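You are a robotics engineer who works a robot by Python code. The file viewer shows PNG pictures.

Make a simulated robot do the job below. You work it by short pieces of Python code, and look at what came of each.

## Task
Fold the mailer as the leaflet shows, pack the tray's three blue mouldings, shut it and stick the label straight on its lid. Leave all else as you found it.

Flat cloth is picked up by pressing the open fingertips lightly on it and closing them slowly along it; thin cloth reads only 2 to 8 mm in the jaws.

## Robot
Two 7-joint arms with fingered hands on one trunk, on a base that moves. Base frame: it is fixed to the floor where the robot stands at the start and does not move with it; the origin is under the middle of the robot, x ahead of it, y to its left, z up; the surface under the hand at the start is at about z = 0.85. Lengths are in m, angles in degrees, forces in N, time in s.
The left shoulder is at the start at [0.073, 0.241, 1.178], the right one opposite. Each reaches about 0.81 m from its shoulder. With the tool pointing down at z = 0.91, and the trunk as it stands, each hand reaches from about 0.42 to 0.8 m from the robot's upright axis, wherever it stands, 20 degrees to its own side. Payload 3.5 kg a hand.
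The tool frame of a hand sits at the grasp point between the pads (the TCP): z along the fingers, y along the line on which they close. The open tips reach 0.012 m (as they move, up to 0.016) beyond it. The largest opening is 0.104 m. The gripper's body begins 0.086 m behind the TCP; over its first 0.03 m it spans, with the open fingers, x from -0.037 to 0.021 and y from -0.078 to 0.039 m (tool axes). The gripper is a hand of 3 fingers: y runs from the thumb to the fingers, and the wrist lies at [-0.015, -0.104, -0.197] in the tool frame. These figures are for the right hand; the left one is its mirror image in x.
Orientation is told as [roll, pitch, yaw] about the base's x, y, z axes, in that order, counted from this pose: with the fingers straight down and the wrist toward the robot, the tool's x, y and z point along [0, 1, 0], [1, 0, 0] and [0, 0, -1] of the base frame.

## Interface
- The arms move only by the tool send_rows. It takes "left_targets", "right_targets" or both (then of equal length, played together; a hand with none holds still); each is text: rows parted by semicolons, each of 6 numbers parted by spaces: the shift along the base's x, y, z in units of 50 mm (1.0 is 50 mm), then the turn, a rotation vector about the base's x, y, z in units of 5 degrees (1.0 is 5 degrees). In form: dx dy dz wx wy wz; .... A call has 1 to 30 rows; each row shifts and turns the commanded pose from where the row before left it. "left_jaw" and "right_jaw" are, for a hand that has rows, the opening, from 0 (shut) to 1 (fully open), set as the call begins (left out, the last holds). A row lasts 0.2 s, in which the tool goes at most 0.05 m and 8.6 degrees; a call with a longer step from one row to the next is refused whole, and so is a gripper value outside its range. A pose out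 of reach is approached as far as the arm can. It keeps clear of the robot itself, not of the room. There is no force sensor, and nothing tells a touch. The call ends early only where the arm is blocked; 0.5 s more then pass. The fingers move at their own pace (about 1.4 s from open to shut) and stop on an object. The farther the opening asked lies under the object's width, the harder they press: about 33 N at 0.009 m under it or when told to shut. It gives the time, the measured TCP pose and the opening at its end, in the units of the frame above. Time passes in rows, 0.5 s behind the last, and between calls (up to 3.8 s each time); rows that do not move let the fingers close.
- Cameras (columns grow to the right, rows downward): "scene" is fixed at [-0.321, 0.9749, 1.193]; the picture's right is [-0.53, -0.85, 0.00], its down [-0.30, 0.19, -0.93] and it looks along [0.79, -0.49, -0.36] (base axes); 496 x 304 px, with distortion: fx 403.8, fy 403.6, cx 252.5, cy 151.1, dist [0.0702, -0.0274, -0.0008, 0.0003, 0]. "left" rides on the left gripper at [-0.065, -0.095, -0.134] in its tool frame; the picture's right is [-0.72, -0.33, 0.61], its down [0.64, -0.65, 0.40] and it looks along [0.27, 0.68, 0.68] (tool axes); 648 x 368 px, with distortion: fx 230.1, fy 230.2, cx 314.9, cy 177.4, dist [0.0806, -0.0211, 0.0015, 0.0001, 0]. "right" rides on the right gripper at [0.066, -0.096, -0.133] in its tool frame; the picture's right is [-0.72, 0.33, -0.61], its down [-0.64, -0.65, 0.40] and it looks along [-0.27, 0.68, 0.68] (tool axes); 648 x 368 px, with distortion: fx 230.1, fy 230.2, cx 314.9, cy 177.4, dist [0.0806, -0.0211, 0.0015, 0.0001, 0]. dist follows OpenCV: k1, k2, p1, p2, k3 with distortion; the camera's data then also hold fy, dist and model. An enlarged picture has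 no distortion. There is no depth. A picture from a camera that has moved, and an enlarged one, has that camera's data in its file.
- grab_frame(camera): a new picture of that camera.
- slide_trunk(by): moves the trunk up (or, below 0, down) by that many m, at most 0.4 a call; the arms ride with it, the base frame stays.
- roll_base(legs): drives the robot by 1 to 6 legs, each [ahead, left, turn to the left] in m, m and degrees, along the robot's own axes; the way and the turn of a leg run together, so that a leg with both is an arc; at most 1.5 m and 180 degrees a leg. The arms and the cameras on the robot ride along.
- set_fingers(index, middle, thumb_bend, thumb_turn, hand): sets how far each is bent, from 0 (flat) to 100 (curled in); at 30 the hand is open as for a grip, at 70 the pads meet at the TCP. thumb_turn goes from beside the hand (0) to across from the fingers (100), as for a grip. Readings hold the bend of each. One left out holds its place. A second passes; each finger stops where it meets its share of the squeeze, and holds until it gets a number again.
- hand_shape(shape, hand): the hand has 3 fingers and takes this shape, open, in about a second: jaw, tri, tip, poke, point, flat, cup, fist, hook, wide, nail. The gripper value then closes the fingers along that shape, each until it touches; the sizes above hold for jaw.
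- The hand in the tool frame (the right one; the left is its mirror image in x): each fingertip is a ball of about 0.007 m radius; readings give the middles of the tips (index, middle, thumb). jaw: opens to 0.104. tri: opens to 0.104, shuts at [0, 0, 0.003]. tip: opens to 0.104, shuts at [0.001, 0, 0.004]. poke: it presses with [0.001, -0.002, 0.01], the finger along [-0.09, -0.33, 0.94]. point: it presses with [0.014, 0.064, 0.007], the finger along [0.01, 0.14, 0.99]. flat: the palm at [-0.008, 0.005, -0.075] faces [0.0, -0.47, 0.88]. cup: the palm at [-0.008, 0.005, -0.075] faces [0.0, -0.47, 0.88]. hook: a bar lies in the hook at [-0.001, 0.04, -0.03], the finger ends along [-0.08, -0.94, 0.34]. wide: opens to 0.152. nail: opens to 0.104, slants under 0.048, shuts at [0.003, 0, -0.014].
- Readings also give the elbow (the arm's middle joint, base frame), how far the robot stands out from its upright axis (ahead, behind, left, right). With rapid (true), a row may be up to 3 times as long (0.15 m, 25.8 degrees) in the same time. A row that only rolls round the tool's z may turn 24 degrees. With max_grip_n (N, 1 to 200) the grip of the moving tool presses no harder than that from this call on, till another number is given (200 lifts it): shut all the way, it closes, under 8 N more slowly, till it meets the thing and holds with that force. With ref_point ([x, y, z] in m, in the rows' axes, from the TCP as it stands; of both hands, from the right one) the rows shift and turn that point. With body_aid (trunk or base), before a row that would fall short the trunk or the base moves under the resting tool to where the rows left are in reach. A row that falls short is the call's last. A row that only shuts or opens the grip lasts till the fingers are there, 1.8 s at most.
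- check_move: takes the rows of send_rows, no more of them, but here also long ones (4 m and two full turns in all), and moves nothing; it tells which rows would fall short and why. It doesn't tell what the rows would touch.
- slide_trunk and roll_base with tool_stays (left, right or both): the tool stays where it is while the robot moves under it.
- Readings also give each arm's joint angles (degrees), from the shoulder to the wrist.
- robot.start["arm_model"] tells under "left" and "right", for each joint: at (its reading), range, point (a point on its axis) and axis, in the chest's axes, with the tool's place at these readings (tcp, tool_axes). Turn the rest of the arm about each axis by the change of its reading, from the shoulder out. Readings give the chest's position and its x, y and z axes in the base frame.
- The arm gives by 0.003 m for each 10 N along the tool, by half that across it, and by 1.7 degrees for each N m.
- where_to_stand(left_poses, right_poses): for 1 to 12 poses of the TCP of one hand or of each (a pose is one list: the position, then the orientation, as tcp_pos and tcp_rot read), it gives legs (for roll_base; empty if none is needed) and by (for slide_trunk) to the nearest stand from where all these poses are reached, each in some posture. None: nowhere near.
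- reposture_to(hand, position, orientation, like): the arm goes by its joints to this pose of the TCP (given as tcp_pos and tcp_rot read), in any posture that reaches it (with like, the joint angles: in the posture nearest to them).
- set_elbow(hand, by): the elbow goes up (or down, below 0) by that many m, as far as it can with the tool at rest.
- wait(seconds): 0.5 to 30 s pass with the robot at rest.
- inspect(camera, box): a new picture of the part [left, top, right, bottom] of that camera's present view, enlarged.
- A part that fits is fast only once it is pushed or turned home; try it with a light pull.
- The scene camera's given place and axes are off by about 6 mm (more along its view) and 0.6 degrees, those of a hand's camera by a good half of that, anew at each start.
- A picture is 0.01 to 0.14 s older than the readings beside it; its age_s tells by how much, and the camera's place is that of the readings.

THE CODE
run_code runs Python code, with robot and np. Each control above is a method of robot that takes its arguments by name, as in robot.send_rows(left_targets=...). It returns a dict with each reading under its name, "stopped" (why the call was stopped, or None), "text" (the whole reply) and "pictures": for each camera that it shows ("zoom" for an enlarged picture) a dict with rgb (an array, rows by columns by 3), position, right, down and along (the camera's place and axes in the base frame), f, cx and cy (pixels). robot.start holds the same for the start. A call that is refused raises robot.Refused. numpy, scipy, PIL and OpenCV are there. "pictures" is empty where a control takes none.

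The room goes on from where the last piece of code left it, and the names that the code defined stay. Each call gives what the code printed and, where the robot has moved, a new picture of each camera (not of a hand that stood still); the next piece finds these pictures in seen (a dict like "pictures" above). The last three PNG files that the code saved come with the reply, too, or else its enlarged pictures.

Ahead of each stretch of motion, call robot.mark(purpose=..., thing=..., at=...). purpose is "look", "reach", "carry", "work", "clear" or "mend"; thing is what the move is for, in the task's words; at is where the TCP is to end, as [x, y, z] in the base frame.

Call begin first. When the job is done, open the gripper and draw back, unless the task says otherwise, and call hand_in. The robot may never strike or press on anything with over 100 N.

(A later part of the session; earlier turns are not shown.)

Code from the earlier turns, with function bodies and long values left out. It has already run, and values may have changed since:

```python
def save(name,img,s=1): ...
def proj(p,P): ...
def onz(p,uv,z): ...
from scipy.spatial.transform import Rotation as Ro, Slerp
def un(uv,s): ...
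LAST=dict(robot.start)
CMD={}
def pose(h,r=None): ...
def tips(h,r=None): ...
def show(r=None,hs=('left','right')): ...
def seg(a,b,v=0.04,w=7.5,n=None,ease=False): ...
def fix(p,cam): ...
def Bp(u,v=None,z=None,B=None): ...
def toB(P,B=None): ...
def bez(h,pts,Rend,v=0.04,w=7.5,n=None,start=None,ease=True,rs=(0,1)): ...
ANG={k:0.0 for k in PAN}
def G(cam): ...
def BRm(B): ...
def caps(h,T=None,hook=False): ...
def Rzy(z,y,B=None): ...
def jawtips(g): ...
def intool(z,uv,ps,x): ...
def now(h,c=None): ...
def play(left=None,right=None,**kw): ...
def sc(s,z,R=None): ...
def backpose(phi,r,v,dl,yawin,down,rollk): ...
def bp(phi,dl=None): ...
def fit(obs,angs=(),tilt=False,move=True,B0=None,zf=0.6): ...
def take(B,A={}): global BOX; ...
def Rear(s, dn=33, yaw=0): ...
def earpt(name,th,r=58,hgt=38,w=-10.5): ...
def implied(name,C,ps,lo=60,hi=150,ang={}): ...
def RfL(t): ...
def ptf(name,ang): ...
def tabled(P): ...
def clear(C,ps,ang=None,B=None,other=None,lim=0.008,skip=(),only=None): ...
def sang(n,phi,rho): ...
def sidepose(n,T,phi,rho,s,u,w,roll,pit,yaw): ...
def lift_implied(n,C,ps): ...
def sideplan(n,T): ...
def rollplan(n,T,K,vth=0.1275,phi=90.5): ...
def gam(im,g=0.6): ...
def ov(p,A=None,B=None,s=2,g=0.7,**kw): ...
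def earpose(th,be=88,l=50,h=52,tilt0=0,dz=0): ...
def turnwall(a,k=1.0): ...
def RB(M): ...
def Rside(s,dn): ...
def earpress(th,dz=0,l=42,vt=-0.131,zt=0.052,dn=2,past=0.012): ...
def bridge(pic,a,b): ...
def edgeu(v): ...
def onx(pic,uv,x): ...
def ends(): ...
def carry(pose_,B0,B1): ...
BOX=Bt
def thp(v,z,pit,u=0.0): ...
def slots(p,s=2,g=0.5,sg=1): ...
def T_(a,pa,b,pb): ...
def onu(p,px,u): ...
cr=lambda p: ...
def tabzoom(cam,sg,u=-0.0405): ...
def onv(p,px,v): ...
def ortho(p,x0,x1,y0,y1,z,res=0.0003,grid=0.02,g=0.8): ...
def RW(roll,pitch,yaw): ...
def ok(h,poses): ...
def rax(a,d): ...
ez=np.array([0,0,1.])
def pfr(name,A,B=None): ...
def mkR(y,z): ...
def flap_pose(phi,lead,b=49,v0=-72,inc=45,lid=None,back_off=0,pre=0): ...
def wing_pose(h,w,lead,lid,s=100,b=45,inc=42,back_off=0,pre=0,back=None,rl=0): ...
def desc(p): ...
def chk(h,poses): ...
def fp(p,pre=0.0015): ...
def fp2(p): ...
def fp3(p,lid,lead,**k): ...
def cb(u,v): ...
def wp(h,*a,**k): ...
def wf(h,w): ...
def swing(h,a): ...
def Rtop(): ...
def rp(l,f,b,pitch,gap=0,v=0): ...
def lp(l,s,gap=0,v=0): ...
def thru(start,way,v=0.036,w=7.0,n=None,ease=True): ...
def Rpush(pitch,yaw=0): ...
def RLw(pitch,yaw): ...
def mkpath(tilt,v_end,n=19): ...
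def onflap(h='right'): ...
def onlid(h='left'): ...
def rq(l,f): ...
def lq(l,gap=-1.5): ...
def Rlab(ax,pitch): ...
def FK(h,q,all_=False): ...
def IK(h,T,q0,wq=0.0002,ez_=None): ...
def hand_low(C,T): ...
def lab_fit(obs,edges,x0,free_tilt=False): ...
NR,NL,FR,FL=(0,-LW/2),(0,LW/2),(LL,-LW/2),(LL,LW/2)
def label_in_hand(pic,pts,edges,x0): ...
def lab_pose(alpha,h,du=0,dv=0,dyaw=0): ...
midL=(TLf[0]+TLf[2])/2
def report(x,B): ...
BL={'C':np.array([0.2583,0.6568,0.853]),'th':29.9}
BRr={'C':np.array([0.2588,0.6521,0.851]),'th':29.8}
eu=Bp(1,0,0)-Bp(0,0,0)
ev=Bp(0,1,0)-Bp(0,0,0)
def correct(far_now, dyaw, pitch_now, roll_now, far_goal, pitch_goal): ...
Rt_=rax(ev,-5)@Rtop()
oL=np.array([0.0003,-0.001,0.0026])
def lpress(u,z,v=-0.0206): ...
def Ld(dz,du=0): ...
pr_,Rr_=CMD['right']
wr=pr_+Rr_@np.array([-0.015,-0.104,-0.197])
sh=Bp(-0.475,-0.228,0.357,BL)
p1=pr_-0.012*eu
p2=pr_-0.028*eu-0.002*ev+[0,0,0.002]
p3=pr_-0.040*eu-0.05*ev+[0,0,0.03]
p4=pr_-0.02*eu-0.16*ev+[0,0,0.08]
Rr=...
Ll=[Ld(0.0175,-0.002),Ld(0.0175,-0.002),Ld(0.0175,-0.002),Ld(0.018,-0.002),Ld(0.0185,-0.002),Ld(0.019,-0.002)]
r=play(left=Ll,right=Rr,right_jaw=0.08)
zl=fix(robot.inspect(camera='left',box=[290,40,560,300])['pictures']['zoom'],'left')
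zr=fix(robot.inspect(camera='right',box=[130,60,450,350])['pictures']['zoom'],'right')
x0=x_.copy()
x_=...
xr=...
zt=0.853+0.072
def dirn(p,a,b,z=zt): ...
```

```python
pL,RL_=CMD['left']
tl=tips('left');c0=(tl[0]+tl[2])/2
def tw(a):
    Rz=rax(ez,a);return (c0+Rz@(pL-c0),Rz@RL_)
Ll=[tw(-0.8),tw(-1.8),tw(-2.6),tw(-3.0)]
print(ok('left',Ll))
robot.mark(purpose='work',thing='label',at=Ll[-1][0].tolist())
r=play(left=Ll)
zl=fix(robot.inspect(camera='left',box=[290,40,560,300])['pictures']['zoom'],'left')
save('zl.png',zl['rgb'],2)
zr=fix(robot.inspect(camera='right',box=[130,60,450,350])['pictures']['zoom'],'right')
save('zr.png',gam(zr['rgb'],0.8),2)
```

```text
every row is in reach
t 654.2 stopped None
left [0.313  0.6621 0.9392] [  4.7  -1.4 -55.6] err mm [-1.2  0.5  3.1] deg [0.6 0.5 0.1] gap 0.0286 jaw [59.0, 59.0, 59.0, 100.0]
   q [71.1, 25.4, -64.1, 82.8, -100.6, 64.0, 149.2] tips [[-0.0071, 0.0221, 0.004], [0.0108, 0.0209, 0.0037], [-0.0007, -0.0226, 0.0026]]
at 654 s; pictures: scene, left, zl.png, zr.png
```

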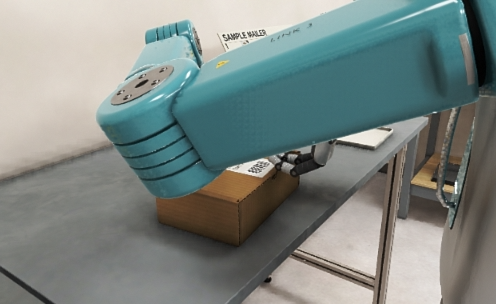

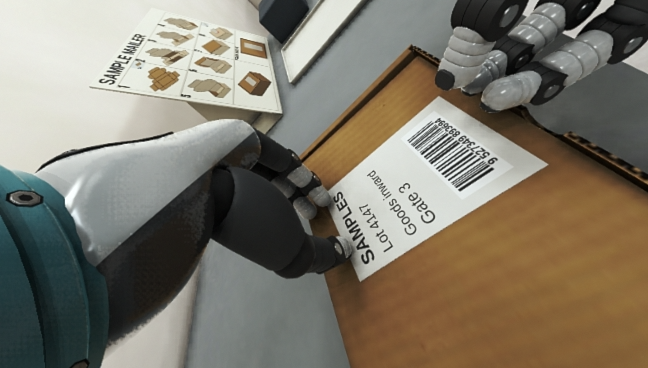

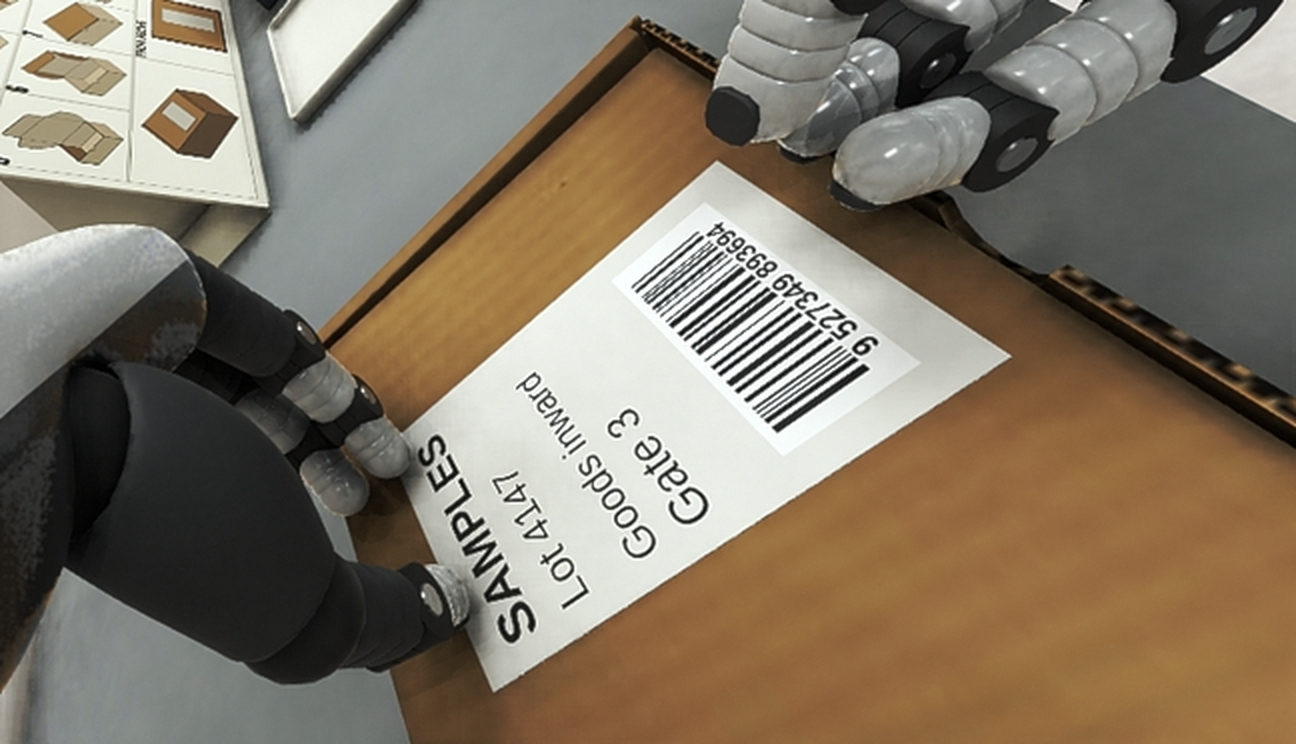

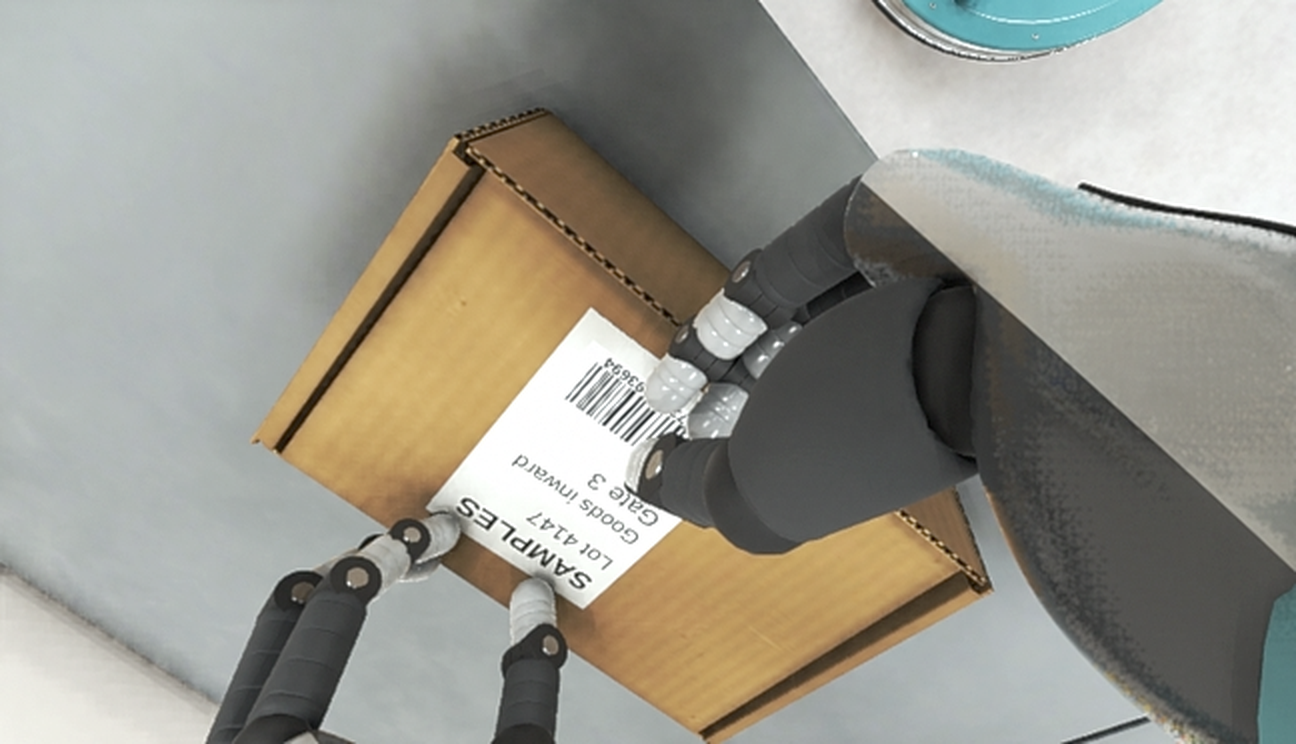

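```python
from scipy import ndimage as ndi
def edge_fit(p,a,b,half=6,n=40,ch=2,sign=None):
    img=np.asarray(p['rgb']).astype(float);im=img[...,ch] if ch<3 else img.mean(2)
    a=np.array(a,float);b=np.array(b,float);d=(b-a)/np.linalg.norm(b-a);nn=np.array([-d[1],d[0]]);o=[]
    s=np.arange(-half,half+0.01,0.25)
    for t in np.linspace(0,1,n):
        c=a+(b-a)*t;P=c[None]+s[:,None]*nn[None]
        v=ndi.map_coordinates(im,[P[:,1],P[:,0]],order=1);g=np.gradient(ndi.gaussian_filter1d(v,2))
        g=np.abs(g) if sign is None else g*sign
        k=g.argmax();w=np.clip(g-0.5*g[k],0,None);w[np.abs(s-s[k])>2]=0
        o.append(c+nn*(w@s/w.sum()))
    return np.array(o)
def line3(p,pts,zf,B):
    Q=[]
    for q in pts:
        z=0.853+0.072
        for _ in range(3):
            P=onz(p,q,z)[0];u=toB(P,B)[0];z=Bp(0,0,zf(u),B)[2]
        Q.append(toB(P,B)*1000)
    Q=np.array(Q);m=Q.mean(0);U,S,Vt=np.linalg.svd(Q[:,:2]-m[:2]);d=Vt[0]
    return round(float((np.degrees(np.arctan2(d[1],d[0]))+45)%90-45),2),np.round(Q[0],1),np.round(Q[-1],1),round(float(S[1]/np.sqrt(len(Q))),2)
zlid=lambda u:0.0712+u*0.033
print('R label right edge',line3(zr,edge_fit(zr,un((583,317),2),un((432,498),2)),zlid,BRr))
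print('L label left edge',line3(zl,edge_fit(zl,un((1000,363),2),un((505,684),2)),zlid,BL))
print('L label right edge',line3(zl,edge_fit(zl,un((708,168),2),un((425,412),2)),zlid,BL))
print('L label near edge',line3(zl,edge_fit(zl,un((727,167),2),un((1000,349),2)),zlid,BL))
xr=lab_fit([(zr,un((591,308),2),NR),(zr,un((424,507),2),FR),(zr,un((583,607),2),FL)],[(zr,un((678,521),2),NL,FL),(zr,un((660,358),2),NR,NL)],x0,free_tilt=True)
report(xr,BRr)
x_=lab_fit([(zl,un((1012,356),2),NL),(zl,un((716,160),2),NR),(zl,un((494,692),2),FL)],[(zl,un((420,416),2),NR,FR)],x0,free_tilt=True)
report(x_,BL)
z1=fix(robot.inspect(camera='right',box=[220,160,340,300])['pictures']['zoom'],'right');save('z1.png',z1['rgb'],2)
z2=fix(robot.inspect(camera='left',box=[300,170,410,300])['pictures']['zoom'],'left');save('z2.png',z2['rgb'],2)
```

```text
R label right edge (2.39, array([-57.5, -58.7,  69.3]), array([ 46. , -54.7,  72.7]), 0.05)
L label left edge (2.51, array([-62. ,  16.4,  69.2]), array([44.9, 21.1, 72.7]), 0.03)
L label right edge (2.53, array([-58.2, -58.7,  69.3]), array([ 36. , -54.5,  72.4]), 0.04)
L label near edge (2.5, array([-60.8, -54.8,  69.2]), array([-63.8,  14.4,  69.1]), 0.02)
res [ 0.2 -0.4  0.1  0.2 -0.1 -0.2  0.1 -0.4 -0.  -0. ] x [ 0.2136  0.6025  0.9196 31.9469 -2.0313 -1.2868]
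  corners [[-62.4, -58.7, 69.5], [-65.2, 17.5, 67.8], [51.7, -54.4, 73.5], [48.9, 21.8, 71.8]] dyaw 2.15
res [-0.1 -0.1  0.2 -0.   0.   0.1 -0.1 -0.  -0. ] x [ 0.2151  0.6057  0.9195 32.5492 -2.1226 -0.5583]
  corners [[-61.1, -60.8, 66.9], [-64.6, 15.3, 66.1], [53.0, -55.6, 71.1], [49.5, 20.6, 70.4]] dyaw 2.65
at 654 s; pictures: z1.png, z2.png
```

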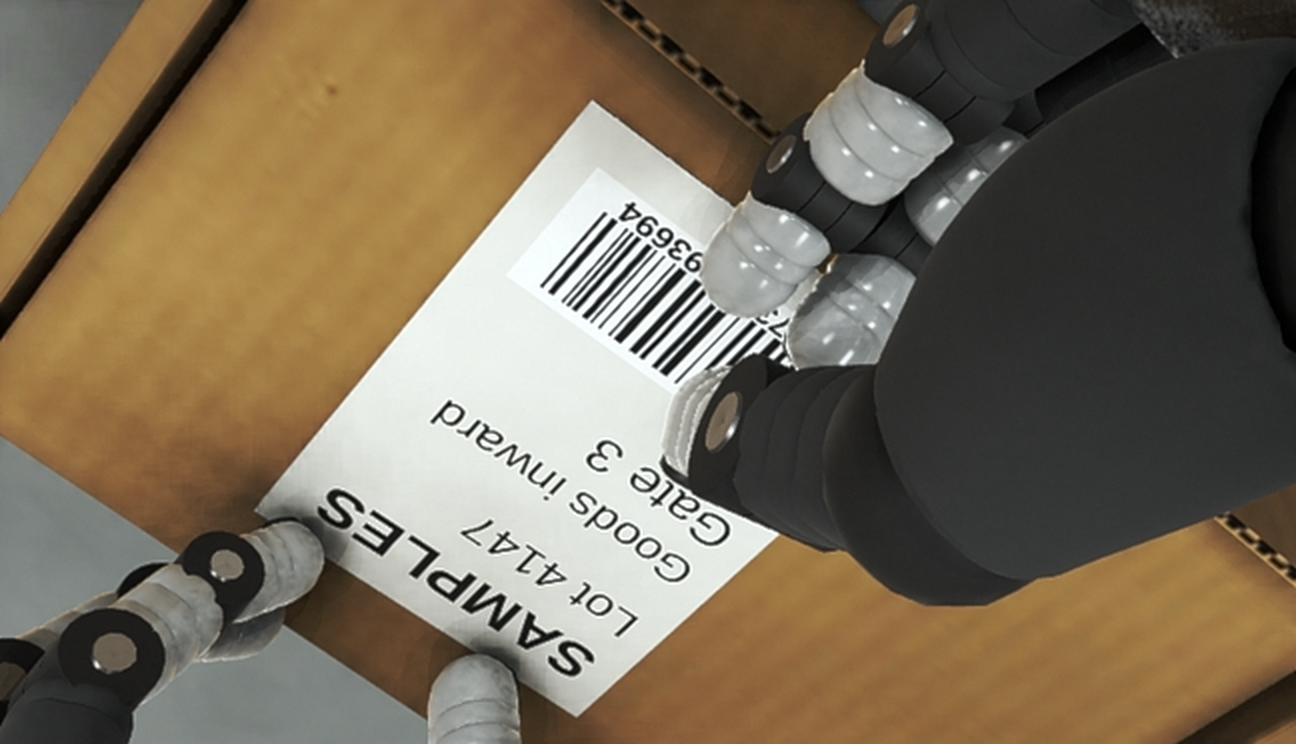

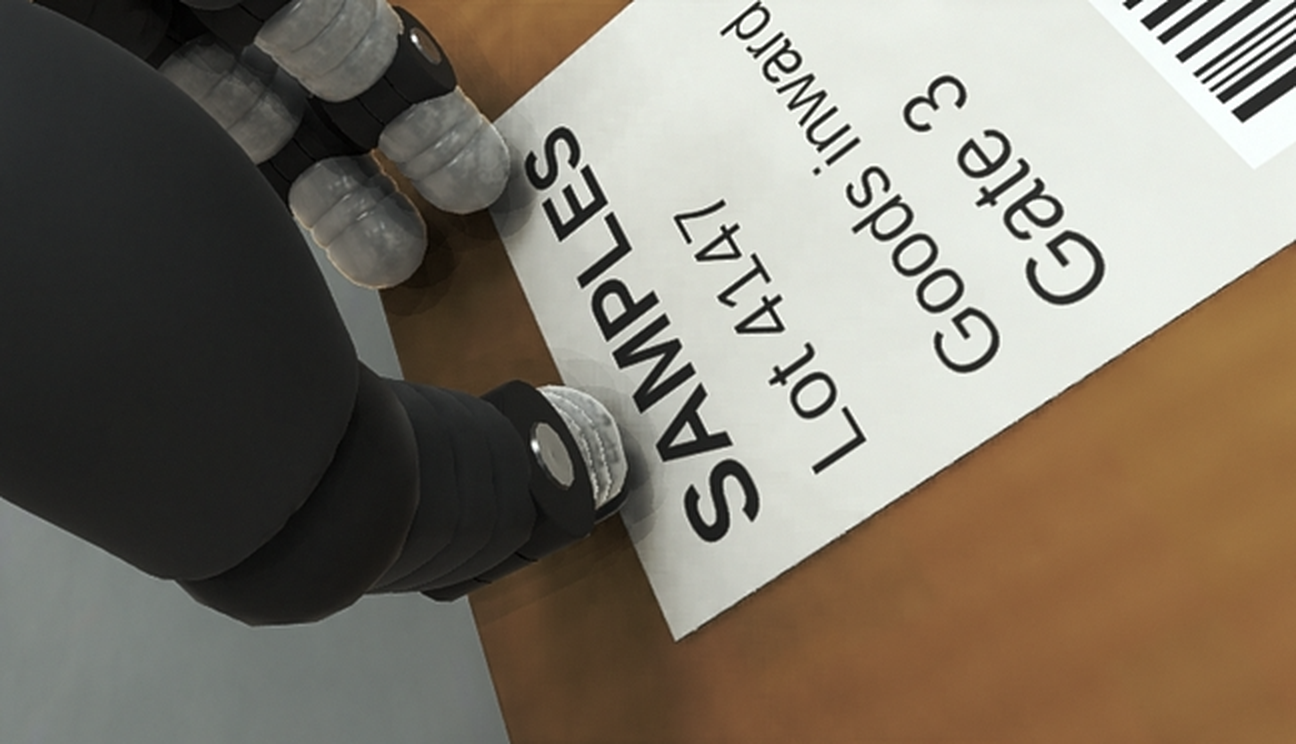

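```python
print(midL,oL,desc((Bp(0,0,0.08,BL),Rt_)))
TL_=np.array(LAST['left_tips']) if 'left_tips' in LAST else None
tt=np.array([[-0.0071,0.0221,0.004],[0.0108,0.0209,0.0037],[-0.0013,-0.0217,0.0033]])
P,R=lpress(-0.048,0.0775)
print([np.round(toB(P-oL+R@t,BL)*1000,1) for t in tt])
print([np.round(toB(CMD['left'][0]+CMD['left'][1]@t,BL)*1000,1) for t in tt], Ro.from_matrix(Rt_@CMD['left'][1].T).as_rotvec(degrees=True))
pr0=G('right');pR,RR=pose('right')
def camat(P,R):
    q=dict(pr0);D=R@RR.T
    q['position']=P+D@(pr0['position']-pR)
    for k in ('right','down','along'): q[k]=D@pr0[k]
    return q
for d,roll in (((-0.01,-0.12,0.07),0),((-0.02,-0.08,0.08),0),((-0.04,-0.03,0.06),0),((-0.01,-0.13,0.07),-25),((-0.01,-0.13,0.07),25)):
    P=CMD['right'][0]+d[0]*eu+d[1]*ev+d[2]*ez;R=CMD['right'][1]@rax([0,0,1],roll)
    q=camat(P,R)
    print(d,roll,[np.round(np.ravel(proj(q,Bp(u,v,0.071,BRr)))).tolist() for u,v in ((-0.062,-0.059),(-0.065,0.017),(0.052,-0.054),(0.049,0.022))],round(np.linalg.norm(P+R@np.array([-0.015,-0.104,-0.197])-sh),3),ok('right',seg(CMD['right'],(P,R))))
print(ANG)
```

```text
[-0.003   0.      0.0033] [ 0.0003 -0.001   0.0026] [ 0.  1. 80.] wrist [-30. 104. 275.]
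[array([-49.2, -43. ,  76.7]), array([-31.7, -39.6,  78.5]), array([-49.1,   1.1,  77.4])]
[array([ 45.8, -46.5,  79.4]), array([ 63.5, -43.8,  81.1]), array([48.2, -2.3, 78.9])] [1.3202 0.7124 2.9998]
(-0.01, -0.12, 0.07) 0 [[357.0, 224.0], [402.0, 259.0], [301.0, 273.0], [342.0, 302.0]] 0.277 every row is in reach
(-0.02, -0.08, 0.08) 0 [[328.0, 205.0], [372.0, 240.0], [277.0, 256.0], [317.0, 284.0]] 0.287 every row is in reach
(-0.04, -0.03, 0.06) 0 [[284.0, 198.0], [333.0, 235.0], [234.0, 253.0], [280.0, 284.0]] 0.303 every row is in reach
(-0.01, -0.13, 0.07) -25 [[372.0, 280.0], [416.0, 347.0], [297.0, 319.0], [332.0, 379.0]] 0.289 every row is in reach
(-0.01, -0.13, 0.07) 25 [[344.0, 188.0], [386.0, 202.0], [302.0, 241.0], [342.0, 248.0]] 0.255 every row is in reach
{'base': 0.0, 'front': 89.5, 'back': 90, 'lid': 91, 'flap': 90, 'feL': 90, 'beL': 90, 'outL': 90.5, 'brL': 80, 'inL': 100, 'wingL': 90, 'feR': 90, 'beR': 90, 'outR': 90.5, 'brR': 80, 'inR': 100, 'wingR': 90}
at 654 s; pictures: scene
```

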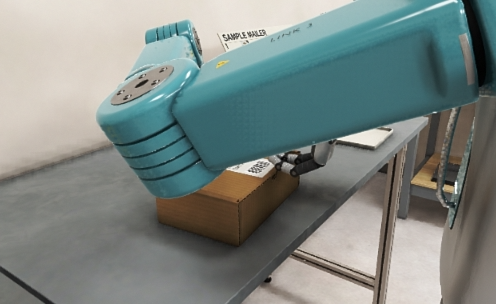

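```python
Pn=lpress(-0.048,0.0778,-0.0215)
Ll=bez('left',[CMD['left'][0]+[0,0,0.03],Pn[0]+[0,0,0.035],Pn[0]+[0,0,0.006]],Pn[1],n=8)+[(Pn[0]+[0,0,0.0025],Pn[1]),Pn]
PRe=CMD['right'][0]-0.02*eu-0.12*ev+0.07*ez;RRe=CMD['right'][1]@rax([0,0,1],-20)
Rr=bez('right',[CMD['right'][0]-0.03*eu+0.02*ez-0.02*ev,PRe],RRe,n=7,rs=(0.15,1))
print(ok('left',Ll),ok('right',Rr))
CL_=caps('left');CR_=caps('right')
for i in range(len(Ll)):
    rr=Rr[min(i,len(Rr)-1)]
    print(i,np.round(toB(Ll[i][0]-oL+Ll[i][1]@midL,BL)*1000),clear(CL_,Ll[i],ANG,BOX,other=(CR_,rr),lim=0.03,only=['front']),clear(CR_,rr,ANG,BOX,lim=0.012))
```

```text
every row is in reach every row is in reach
0 [ 46. -23.  84.] {} {}
1 [ 38. -23.  92.] {} {}
2 [ 22. -23.  99.] {} {}
3 [  0. -22. 103.] {} {}
4 [-21. -22. 102.] {} {}
5 [-38. -22.  97.] {} {}
6 [-46. -22.  90.] {'index3-front': 28.6} {}
7 [-48. -22.  84.] {'index2-front': 27.6, 'index3-front': 23.4, 'thumb3-front': 25.4} {}
8 [-48. -22.  80.] {'index2-front': 25.3, 'index3-front': 21.8, 'thumb3-front': 23.8} {}
9 [-48. -22.  78.] {'index2-front': 23.7, 'index3-front': 20.9, 'thumb3-front': 22.9} {}
at 654 s; pictures: scene
```

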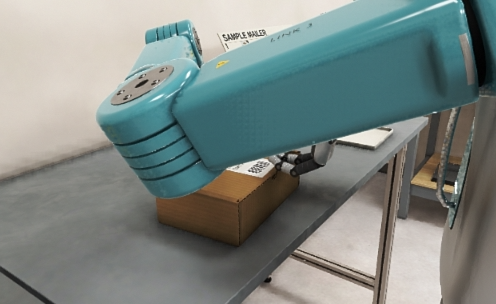

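```python
robot.mark(purpose='work',thing='label',at=Pn[0].tolist())
r=play(left=Ll,right=Rr)
pl=G('left');pr=G('right')
save('pl.png',pl['rgb'],2);save('pr.png',pr['rgb'],2)
print([np.round(toB(t,BL)*1000,1) for t in tips('left')])
```

```text
t 656.5 stopped None
left [0.2288 0.6155 0.937 ] [  4.9  -0.1 -53.2] err mm [-1.   0.6  0.1] deg [ 0.4  0.4 -0.5] gap 0.0285 jaw [59.0, 59.0, 59.0, 100.0]
   q [63.7, 31.7, -63.9, 109.6, -114.8, 67.7, 172.0] tips [[-0.0071, 0.0221, 0.004], [0.0108, 0.0209, 0.0037], [-0.0001, -0.0227, 0.0032]]
right [0.2494 0.4871 1.0291] [  45.    57.8 -103.7] err mm [0.5 1.2 1.9] deg [ 0.1 -0.1  0.8] gap 0.0082 jaw [67.0, 67.0, 67.0, 100.0]
   q [110.5, 17.3, -106.7, 133.7, -114.4, 98.1, 96.4] tips [[0.0061, 0.0112, 0.0039], [-0.01, 0.0104, 0.0039], [-0.0002, -0.0117, 0.003]]
[array([-50.2, -43.9,  79.4]), array([-32.7, -40.5,  81.3]), array([-48.7,   1.5,  80.8])]
at 657 s; pictures: scene, right, left, pl.png, pr.png
```

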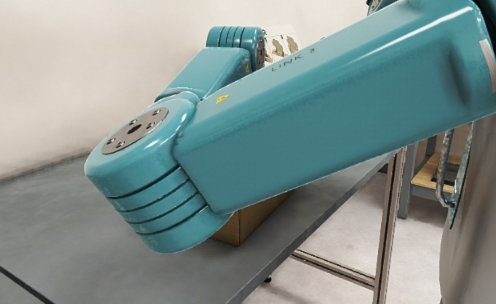

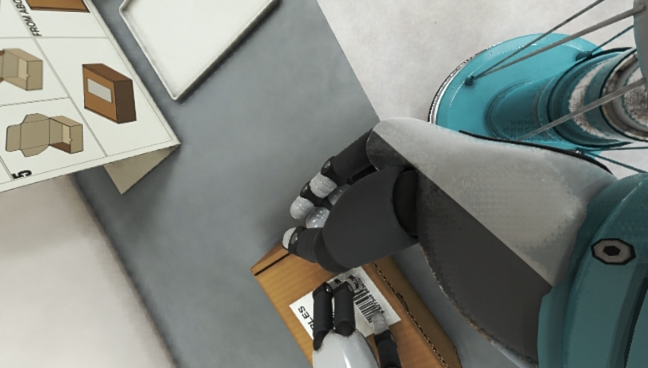

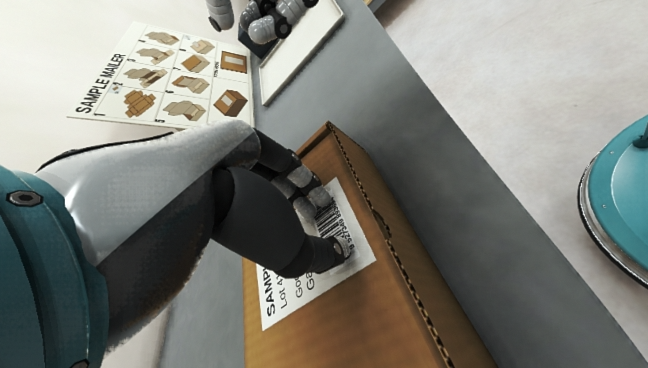

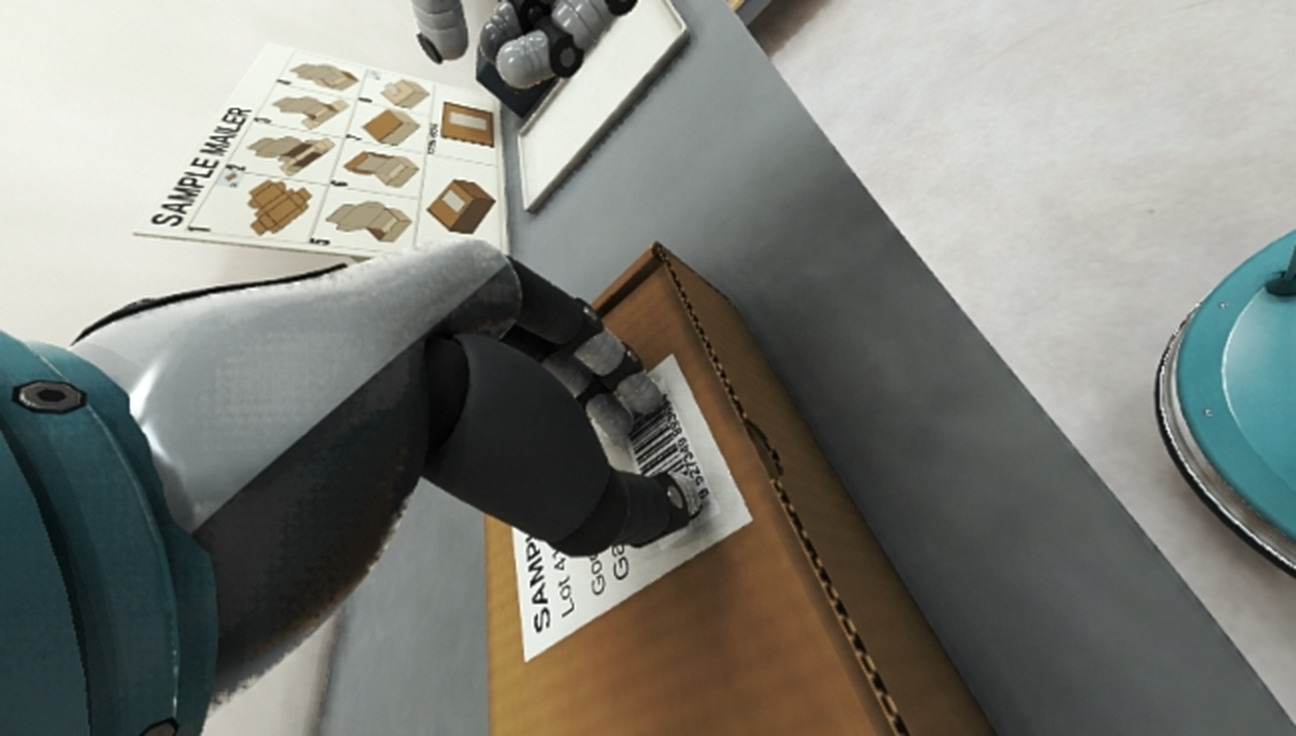

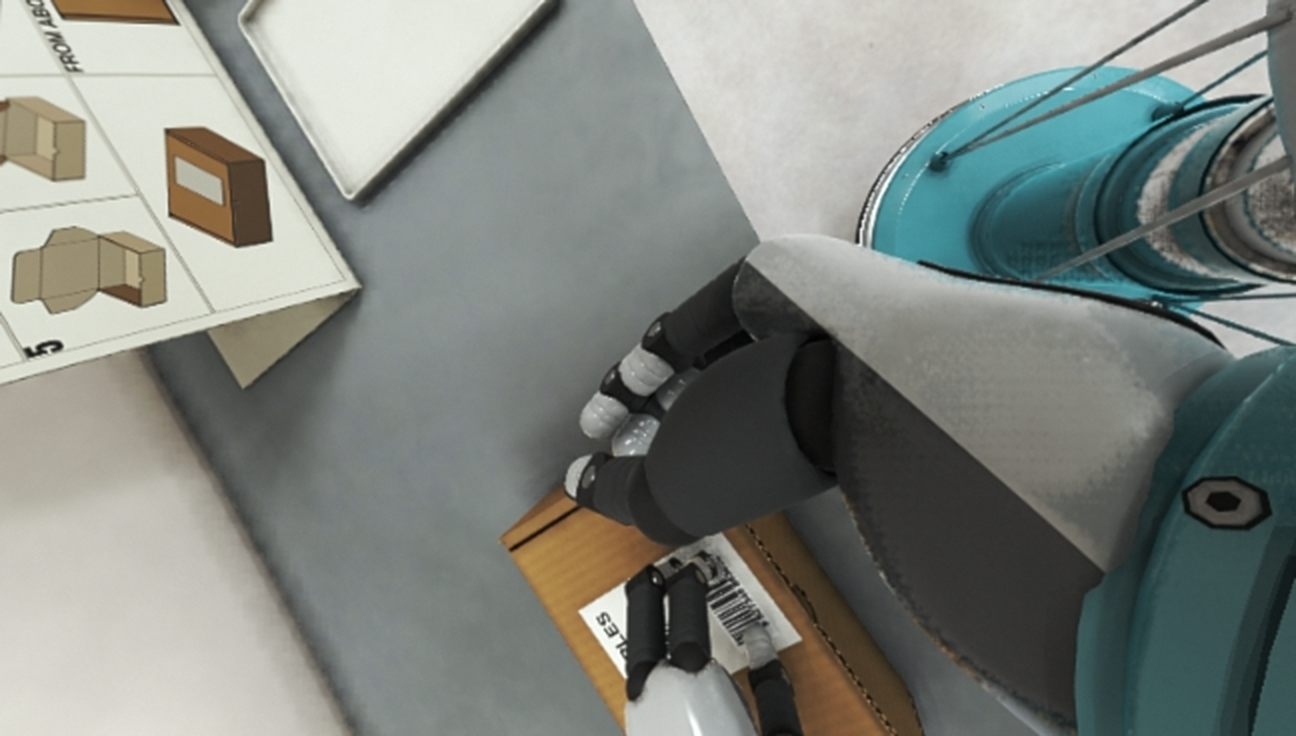

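```python
bx=[240,240,470,367]
za=fix(robot.inspect(camera='right',box=bx)['pictures']['zoom'],'right')
pL,RL_=CMD['left'];c0=Bp(0.050,-0.020,0.073,BL)
def tw(a,dz=0):
    Rz=rax(ez,a);return (c0+Rz@(pL-c0)+[0,0,dz],Rz@RL_)
Ll=[tw(-0.8),tw(-1.8),tw(-2.6),tw(-3.0)]
print(ok('left',Ll),np.round(toB(Ll[-1][0],BL)*1000,1),np.round(toB(pL,BL)*1000,1))
robot.mark(purpose='work',thing='label',at=Ll[-1][0].tolist())
r=play(left=Ll)
zb=fix(robot.inspect(camera='right',box=bx)['pictures']['zoom'],'right')
save('za.png',za['rgb'],2);save('zb.png',zb['rgb'],2)
A_=np.asarray(za['rgb']).astype(float).mean(2);B2=np.asarray(zb['rgb']).astype(float).mean(2)
B2*=A_.mean()/B2.mean()
save('df.png',np.clip(np.dstack([A_,B2,B2]),0,255),2)
```

```text
every row is in reach [-45.5 -17.1  83.9] [-45.6 -22.1  83.9]
t 657.5 stopped None
left [0.2262 0.6209 0.9355] [  4.9  -0.1 -55.5] err mm [-1.2  1.6 -1.4] deg [0.4 0.4 0.2] gap 0.0285 jaw [59.0, 59.0, 59.0, 100.0]
   q [63.7, 32.6, -63.6, 109.2, -112.1, 67.4, 168.1] tips [[-0.0071, 0.0221, 0.004], [0.0108, 0.0209, 0.0037], [-0.0001, -0.0227, 0.0032]]
at 657 s; pictures: scene, left, za.png, zb.png, df.png
```

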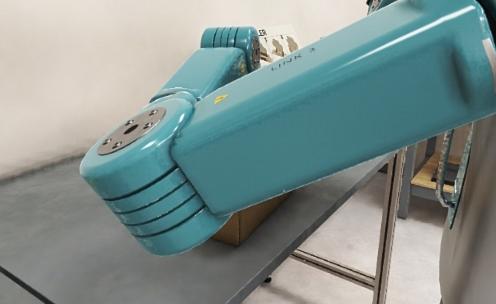

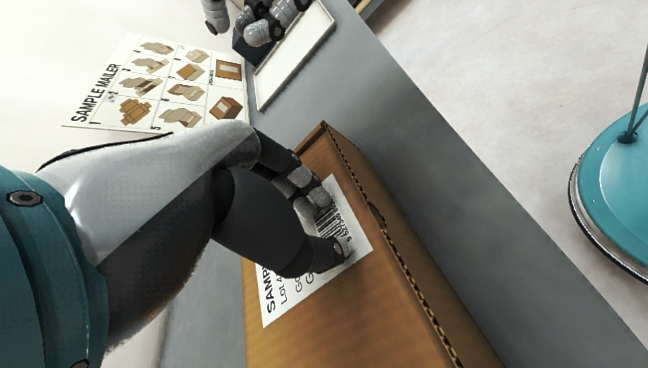

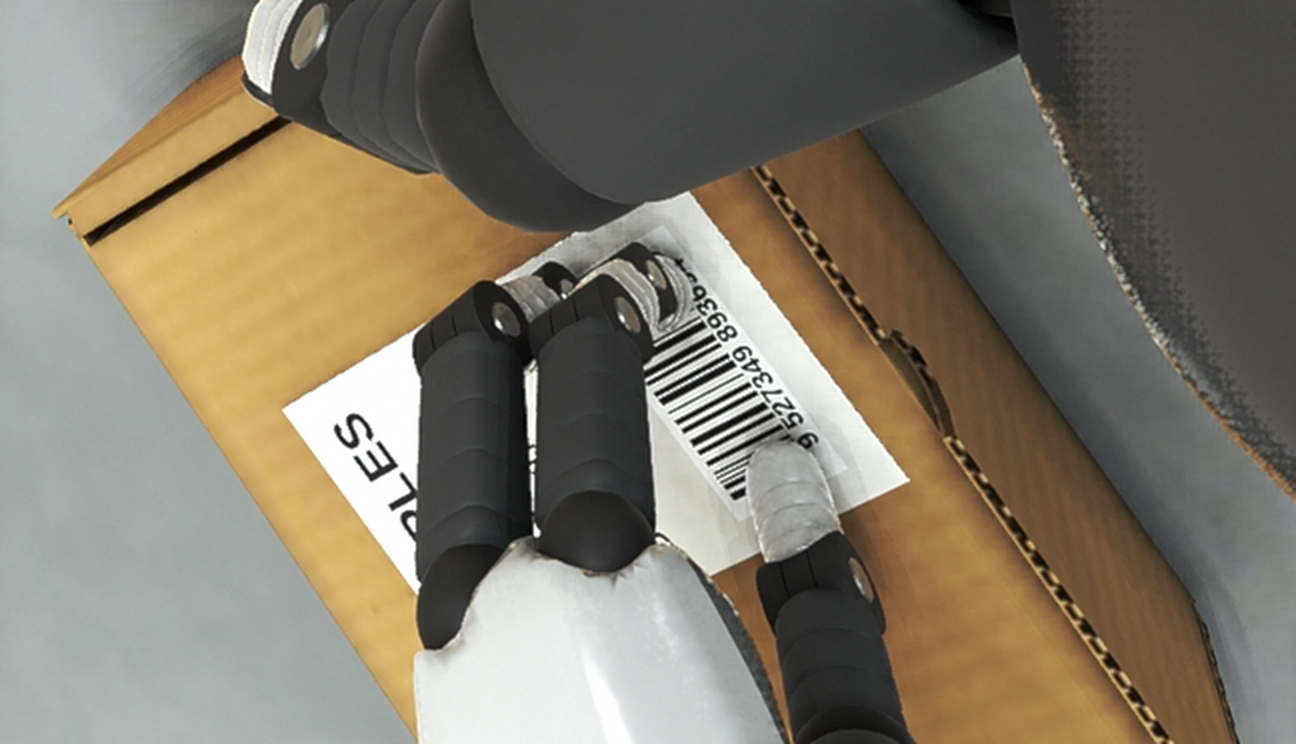

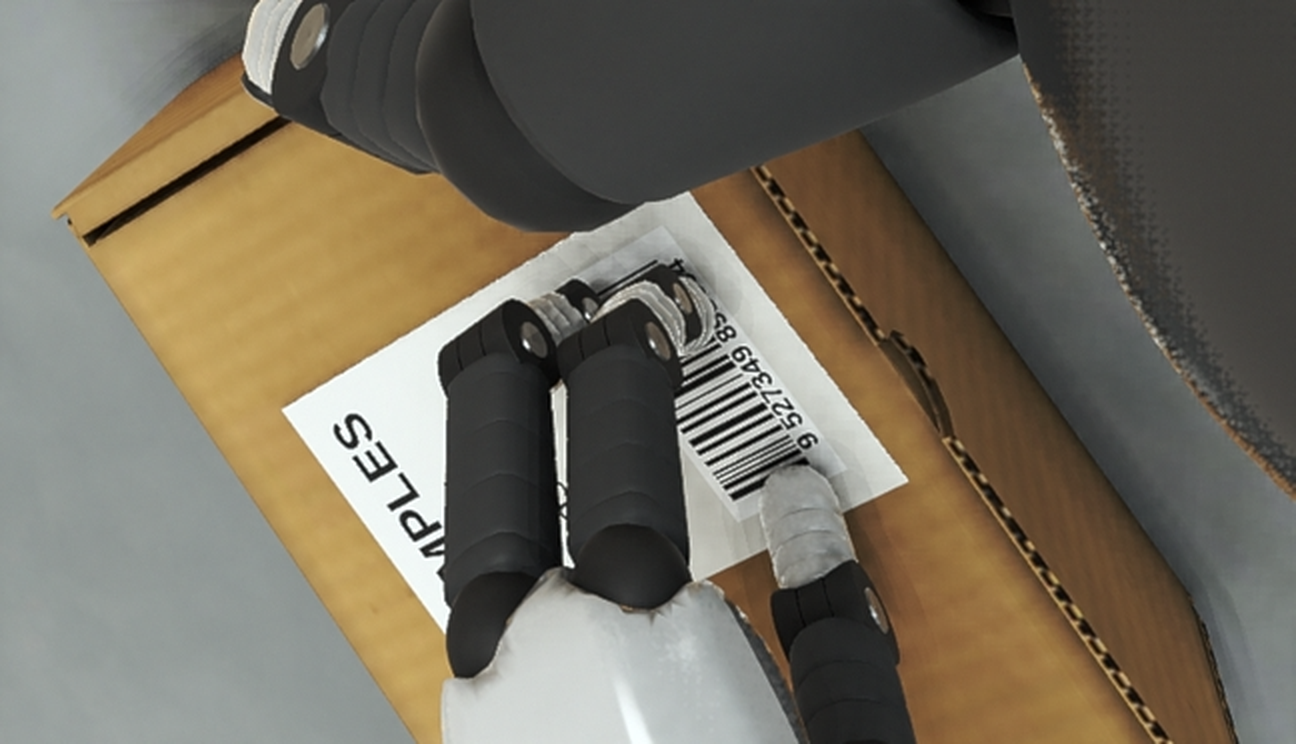

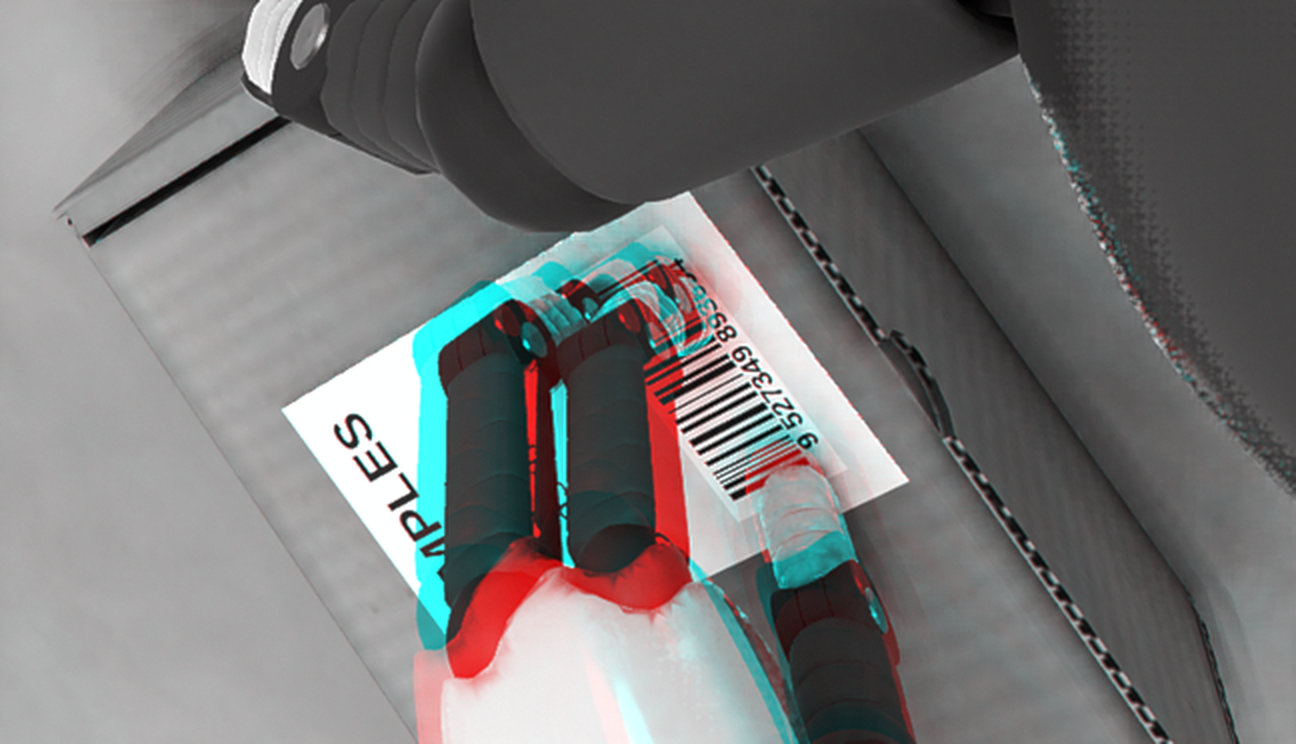

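```python
za=zb
pL,RL_=CMD['left']
Ll=[tw(0,-0.0015),tw(-0.2,-0.0022),tw(-1.0,-0.0022),tw(-1.9,-0.0022),tw(-2.5,-0.0022)]
robot.mark(purpose='work',thing='label',at=Ll[-1][0].tolist())
r=play(left=Ll)
zb=fix(robot.inspect(camera='right',box=bx)['pictures']['zoom'],'right')
save('zb.png',zb['rgb'],2)
A_=np.asarray(za['rgb']).astype(float).mean(2);B2=np.asarray(zb['rgb']).astype(float).mean(2)
B2*=A_.mean()/B2.mean()
save('df.png',np.clip(np.dstack([A_,B2,B2]),0,255),2)
print([np.round(toB(t,BL)*1000,1) for t in tips('left')])
```

```text
t 658.9 stopped None
left [0.2252 0.6252 0.9348] [  5.1  -0.7 -58.3] err mm [-0.3  2.2  0.1] deg [ 0.  -0.1 -0.1] gap 0.0292 jaw [58.0, 59.0, 59.0, 100.0]
   q [63.6, 33.3, -63.2, 108.6, -109.6, 66.8, 163.8] tips [[-0.0071, 0.0221, 0.004], [0.0108, 0.0209, 0.0037], [0.0005, -0.0231, 0.0029]]
[array([-50.5, -33.2,  77.5]), array([-32.7, -31.5,  79.3]), array([-44.4,  12.2,  78.7])]
at 659 s; pictures: scene, zb.png, df.png
```

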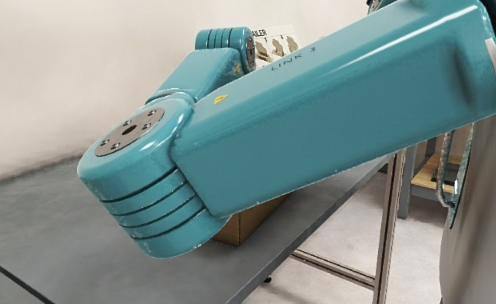

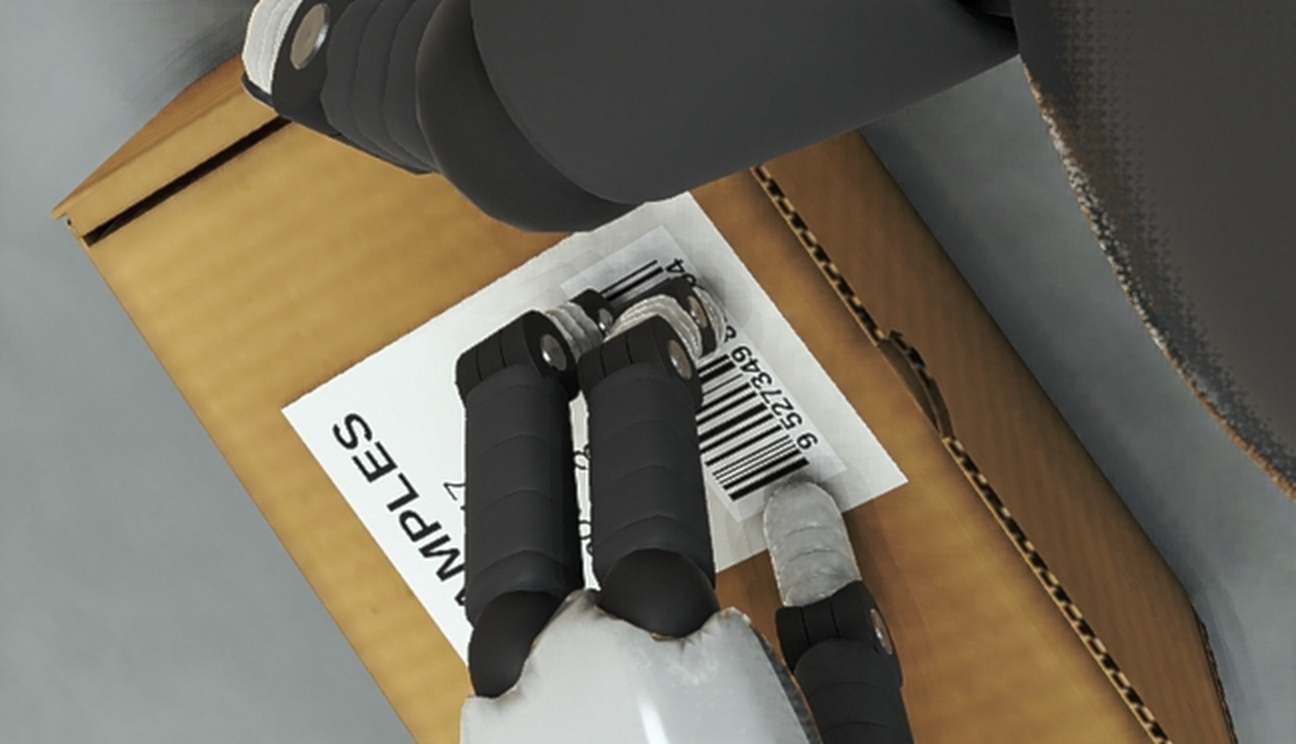

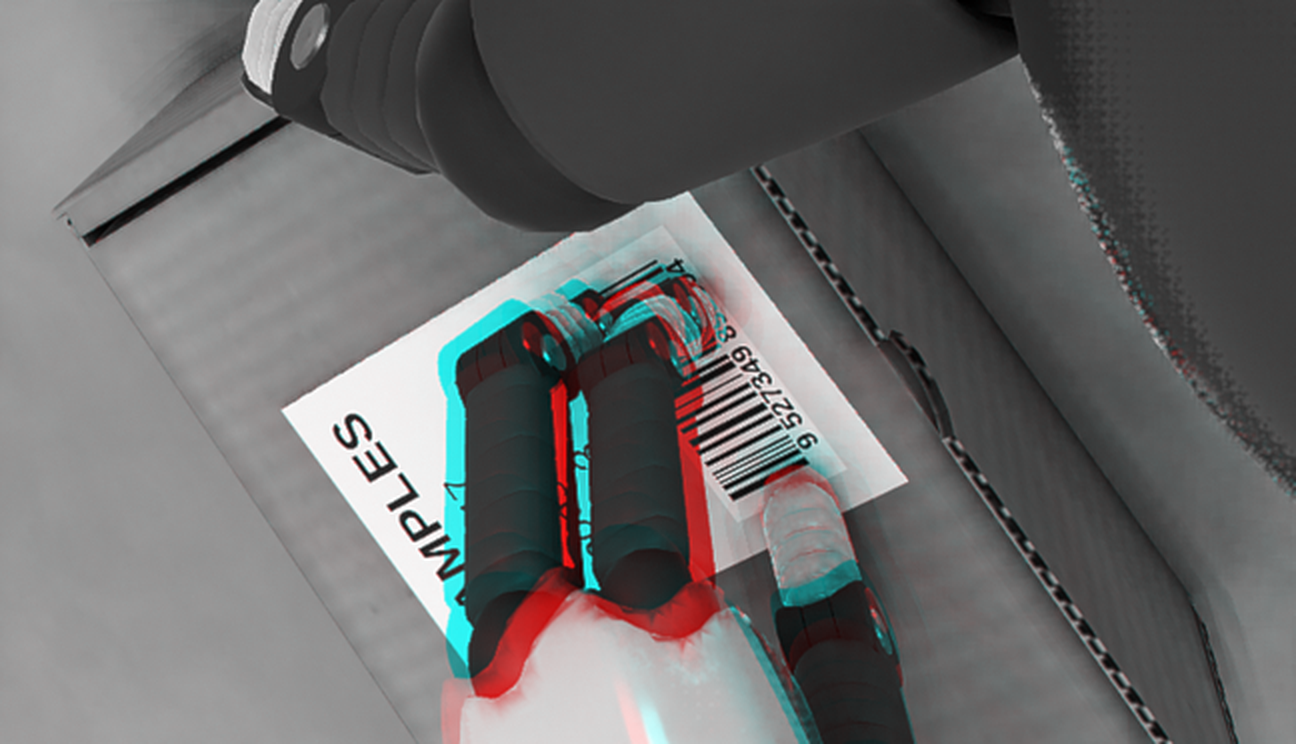

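```python
pL,RL_=CMD['left']
def lp(u,z,v=-0.019): return (Bp(u,v,z,BL)-RL_@midL+oL,RL_)
b0=toB(pL-oL+RL_@midL,BL);print(b0)
u0,v0=b0[0],b0[1]
Ll=[lp(u0,0.0738,v0),lp(u0,0.0728,v0),lp(u0,0.0728,v0),lp(u0,0.0728,v0),
    lp(u0+0.001,0.083,v0),lp(-0.028,0.090,-0.016),lp(-0.011,0.086,-0.020),lp(-0.010,0.079,-0.020),lp(-0.010,0.0746,-0.020),lp(-0.010,0.0746,-0.020),lp(-0.010,0.0746,-0.020),lp(-0.010,0.0746,-0.020),
    lp(-0.009,0.085,-0.020),lp(0.009,0.092,-0.019),lp(0.026,0.087,-0.018),lp(0.027,0.0805,-0.018),lp(0.027,0.0762,-0.018),lp(0.027,0.0762,-0.018)]
print(ok('left',Ll))
robot.mark(purpose='work',thing='label',at=Ll[-1][0].tolist())
r=play(left=Ll)
za=zb
zb=fix(robot.inspect(camera='right',box=bx)['pictures']['zoom'],'right')
save('zb.png',zb['rgb'],2)
zl=fix(robot.inspect(camera='left',box=[260,40,560,330])['pictures']['zoom'],'left')
save('zl.png',zl['rgb'],2)
print([np.round(toB(t,BL)*1000,1) for t in tips('left')])
```

```text
[-0.0478 -0.0121  0.0756]
every row is in reach
t 662.7 stopped None
left [0.2914 0.6558 0.9369] [  5.1  -0.6 -58.3] err mm [-1.9  0.7  1.6] deg [ 0.1 -0.1 -0.1] gap 0.0293 jaw [59.0, 59.0, 58.0, 100.0]
   q [68.0, 26.5, -61.2, 88.2, -103.0, 67.3, 149.3] tips [[-0.0071, 0.0221, 0.004], [0.0108, 0.0209, 0.0037], [0.0007, -0.0228, 0.0039]]
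[array([ 22.2, -39.7,  79.5]), array([ 39.9, -37.9,  81.4]), array([28.5,  5.4, 79.8])]
at 663 s; pictures: scene, left, zb.png, zl.png
```

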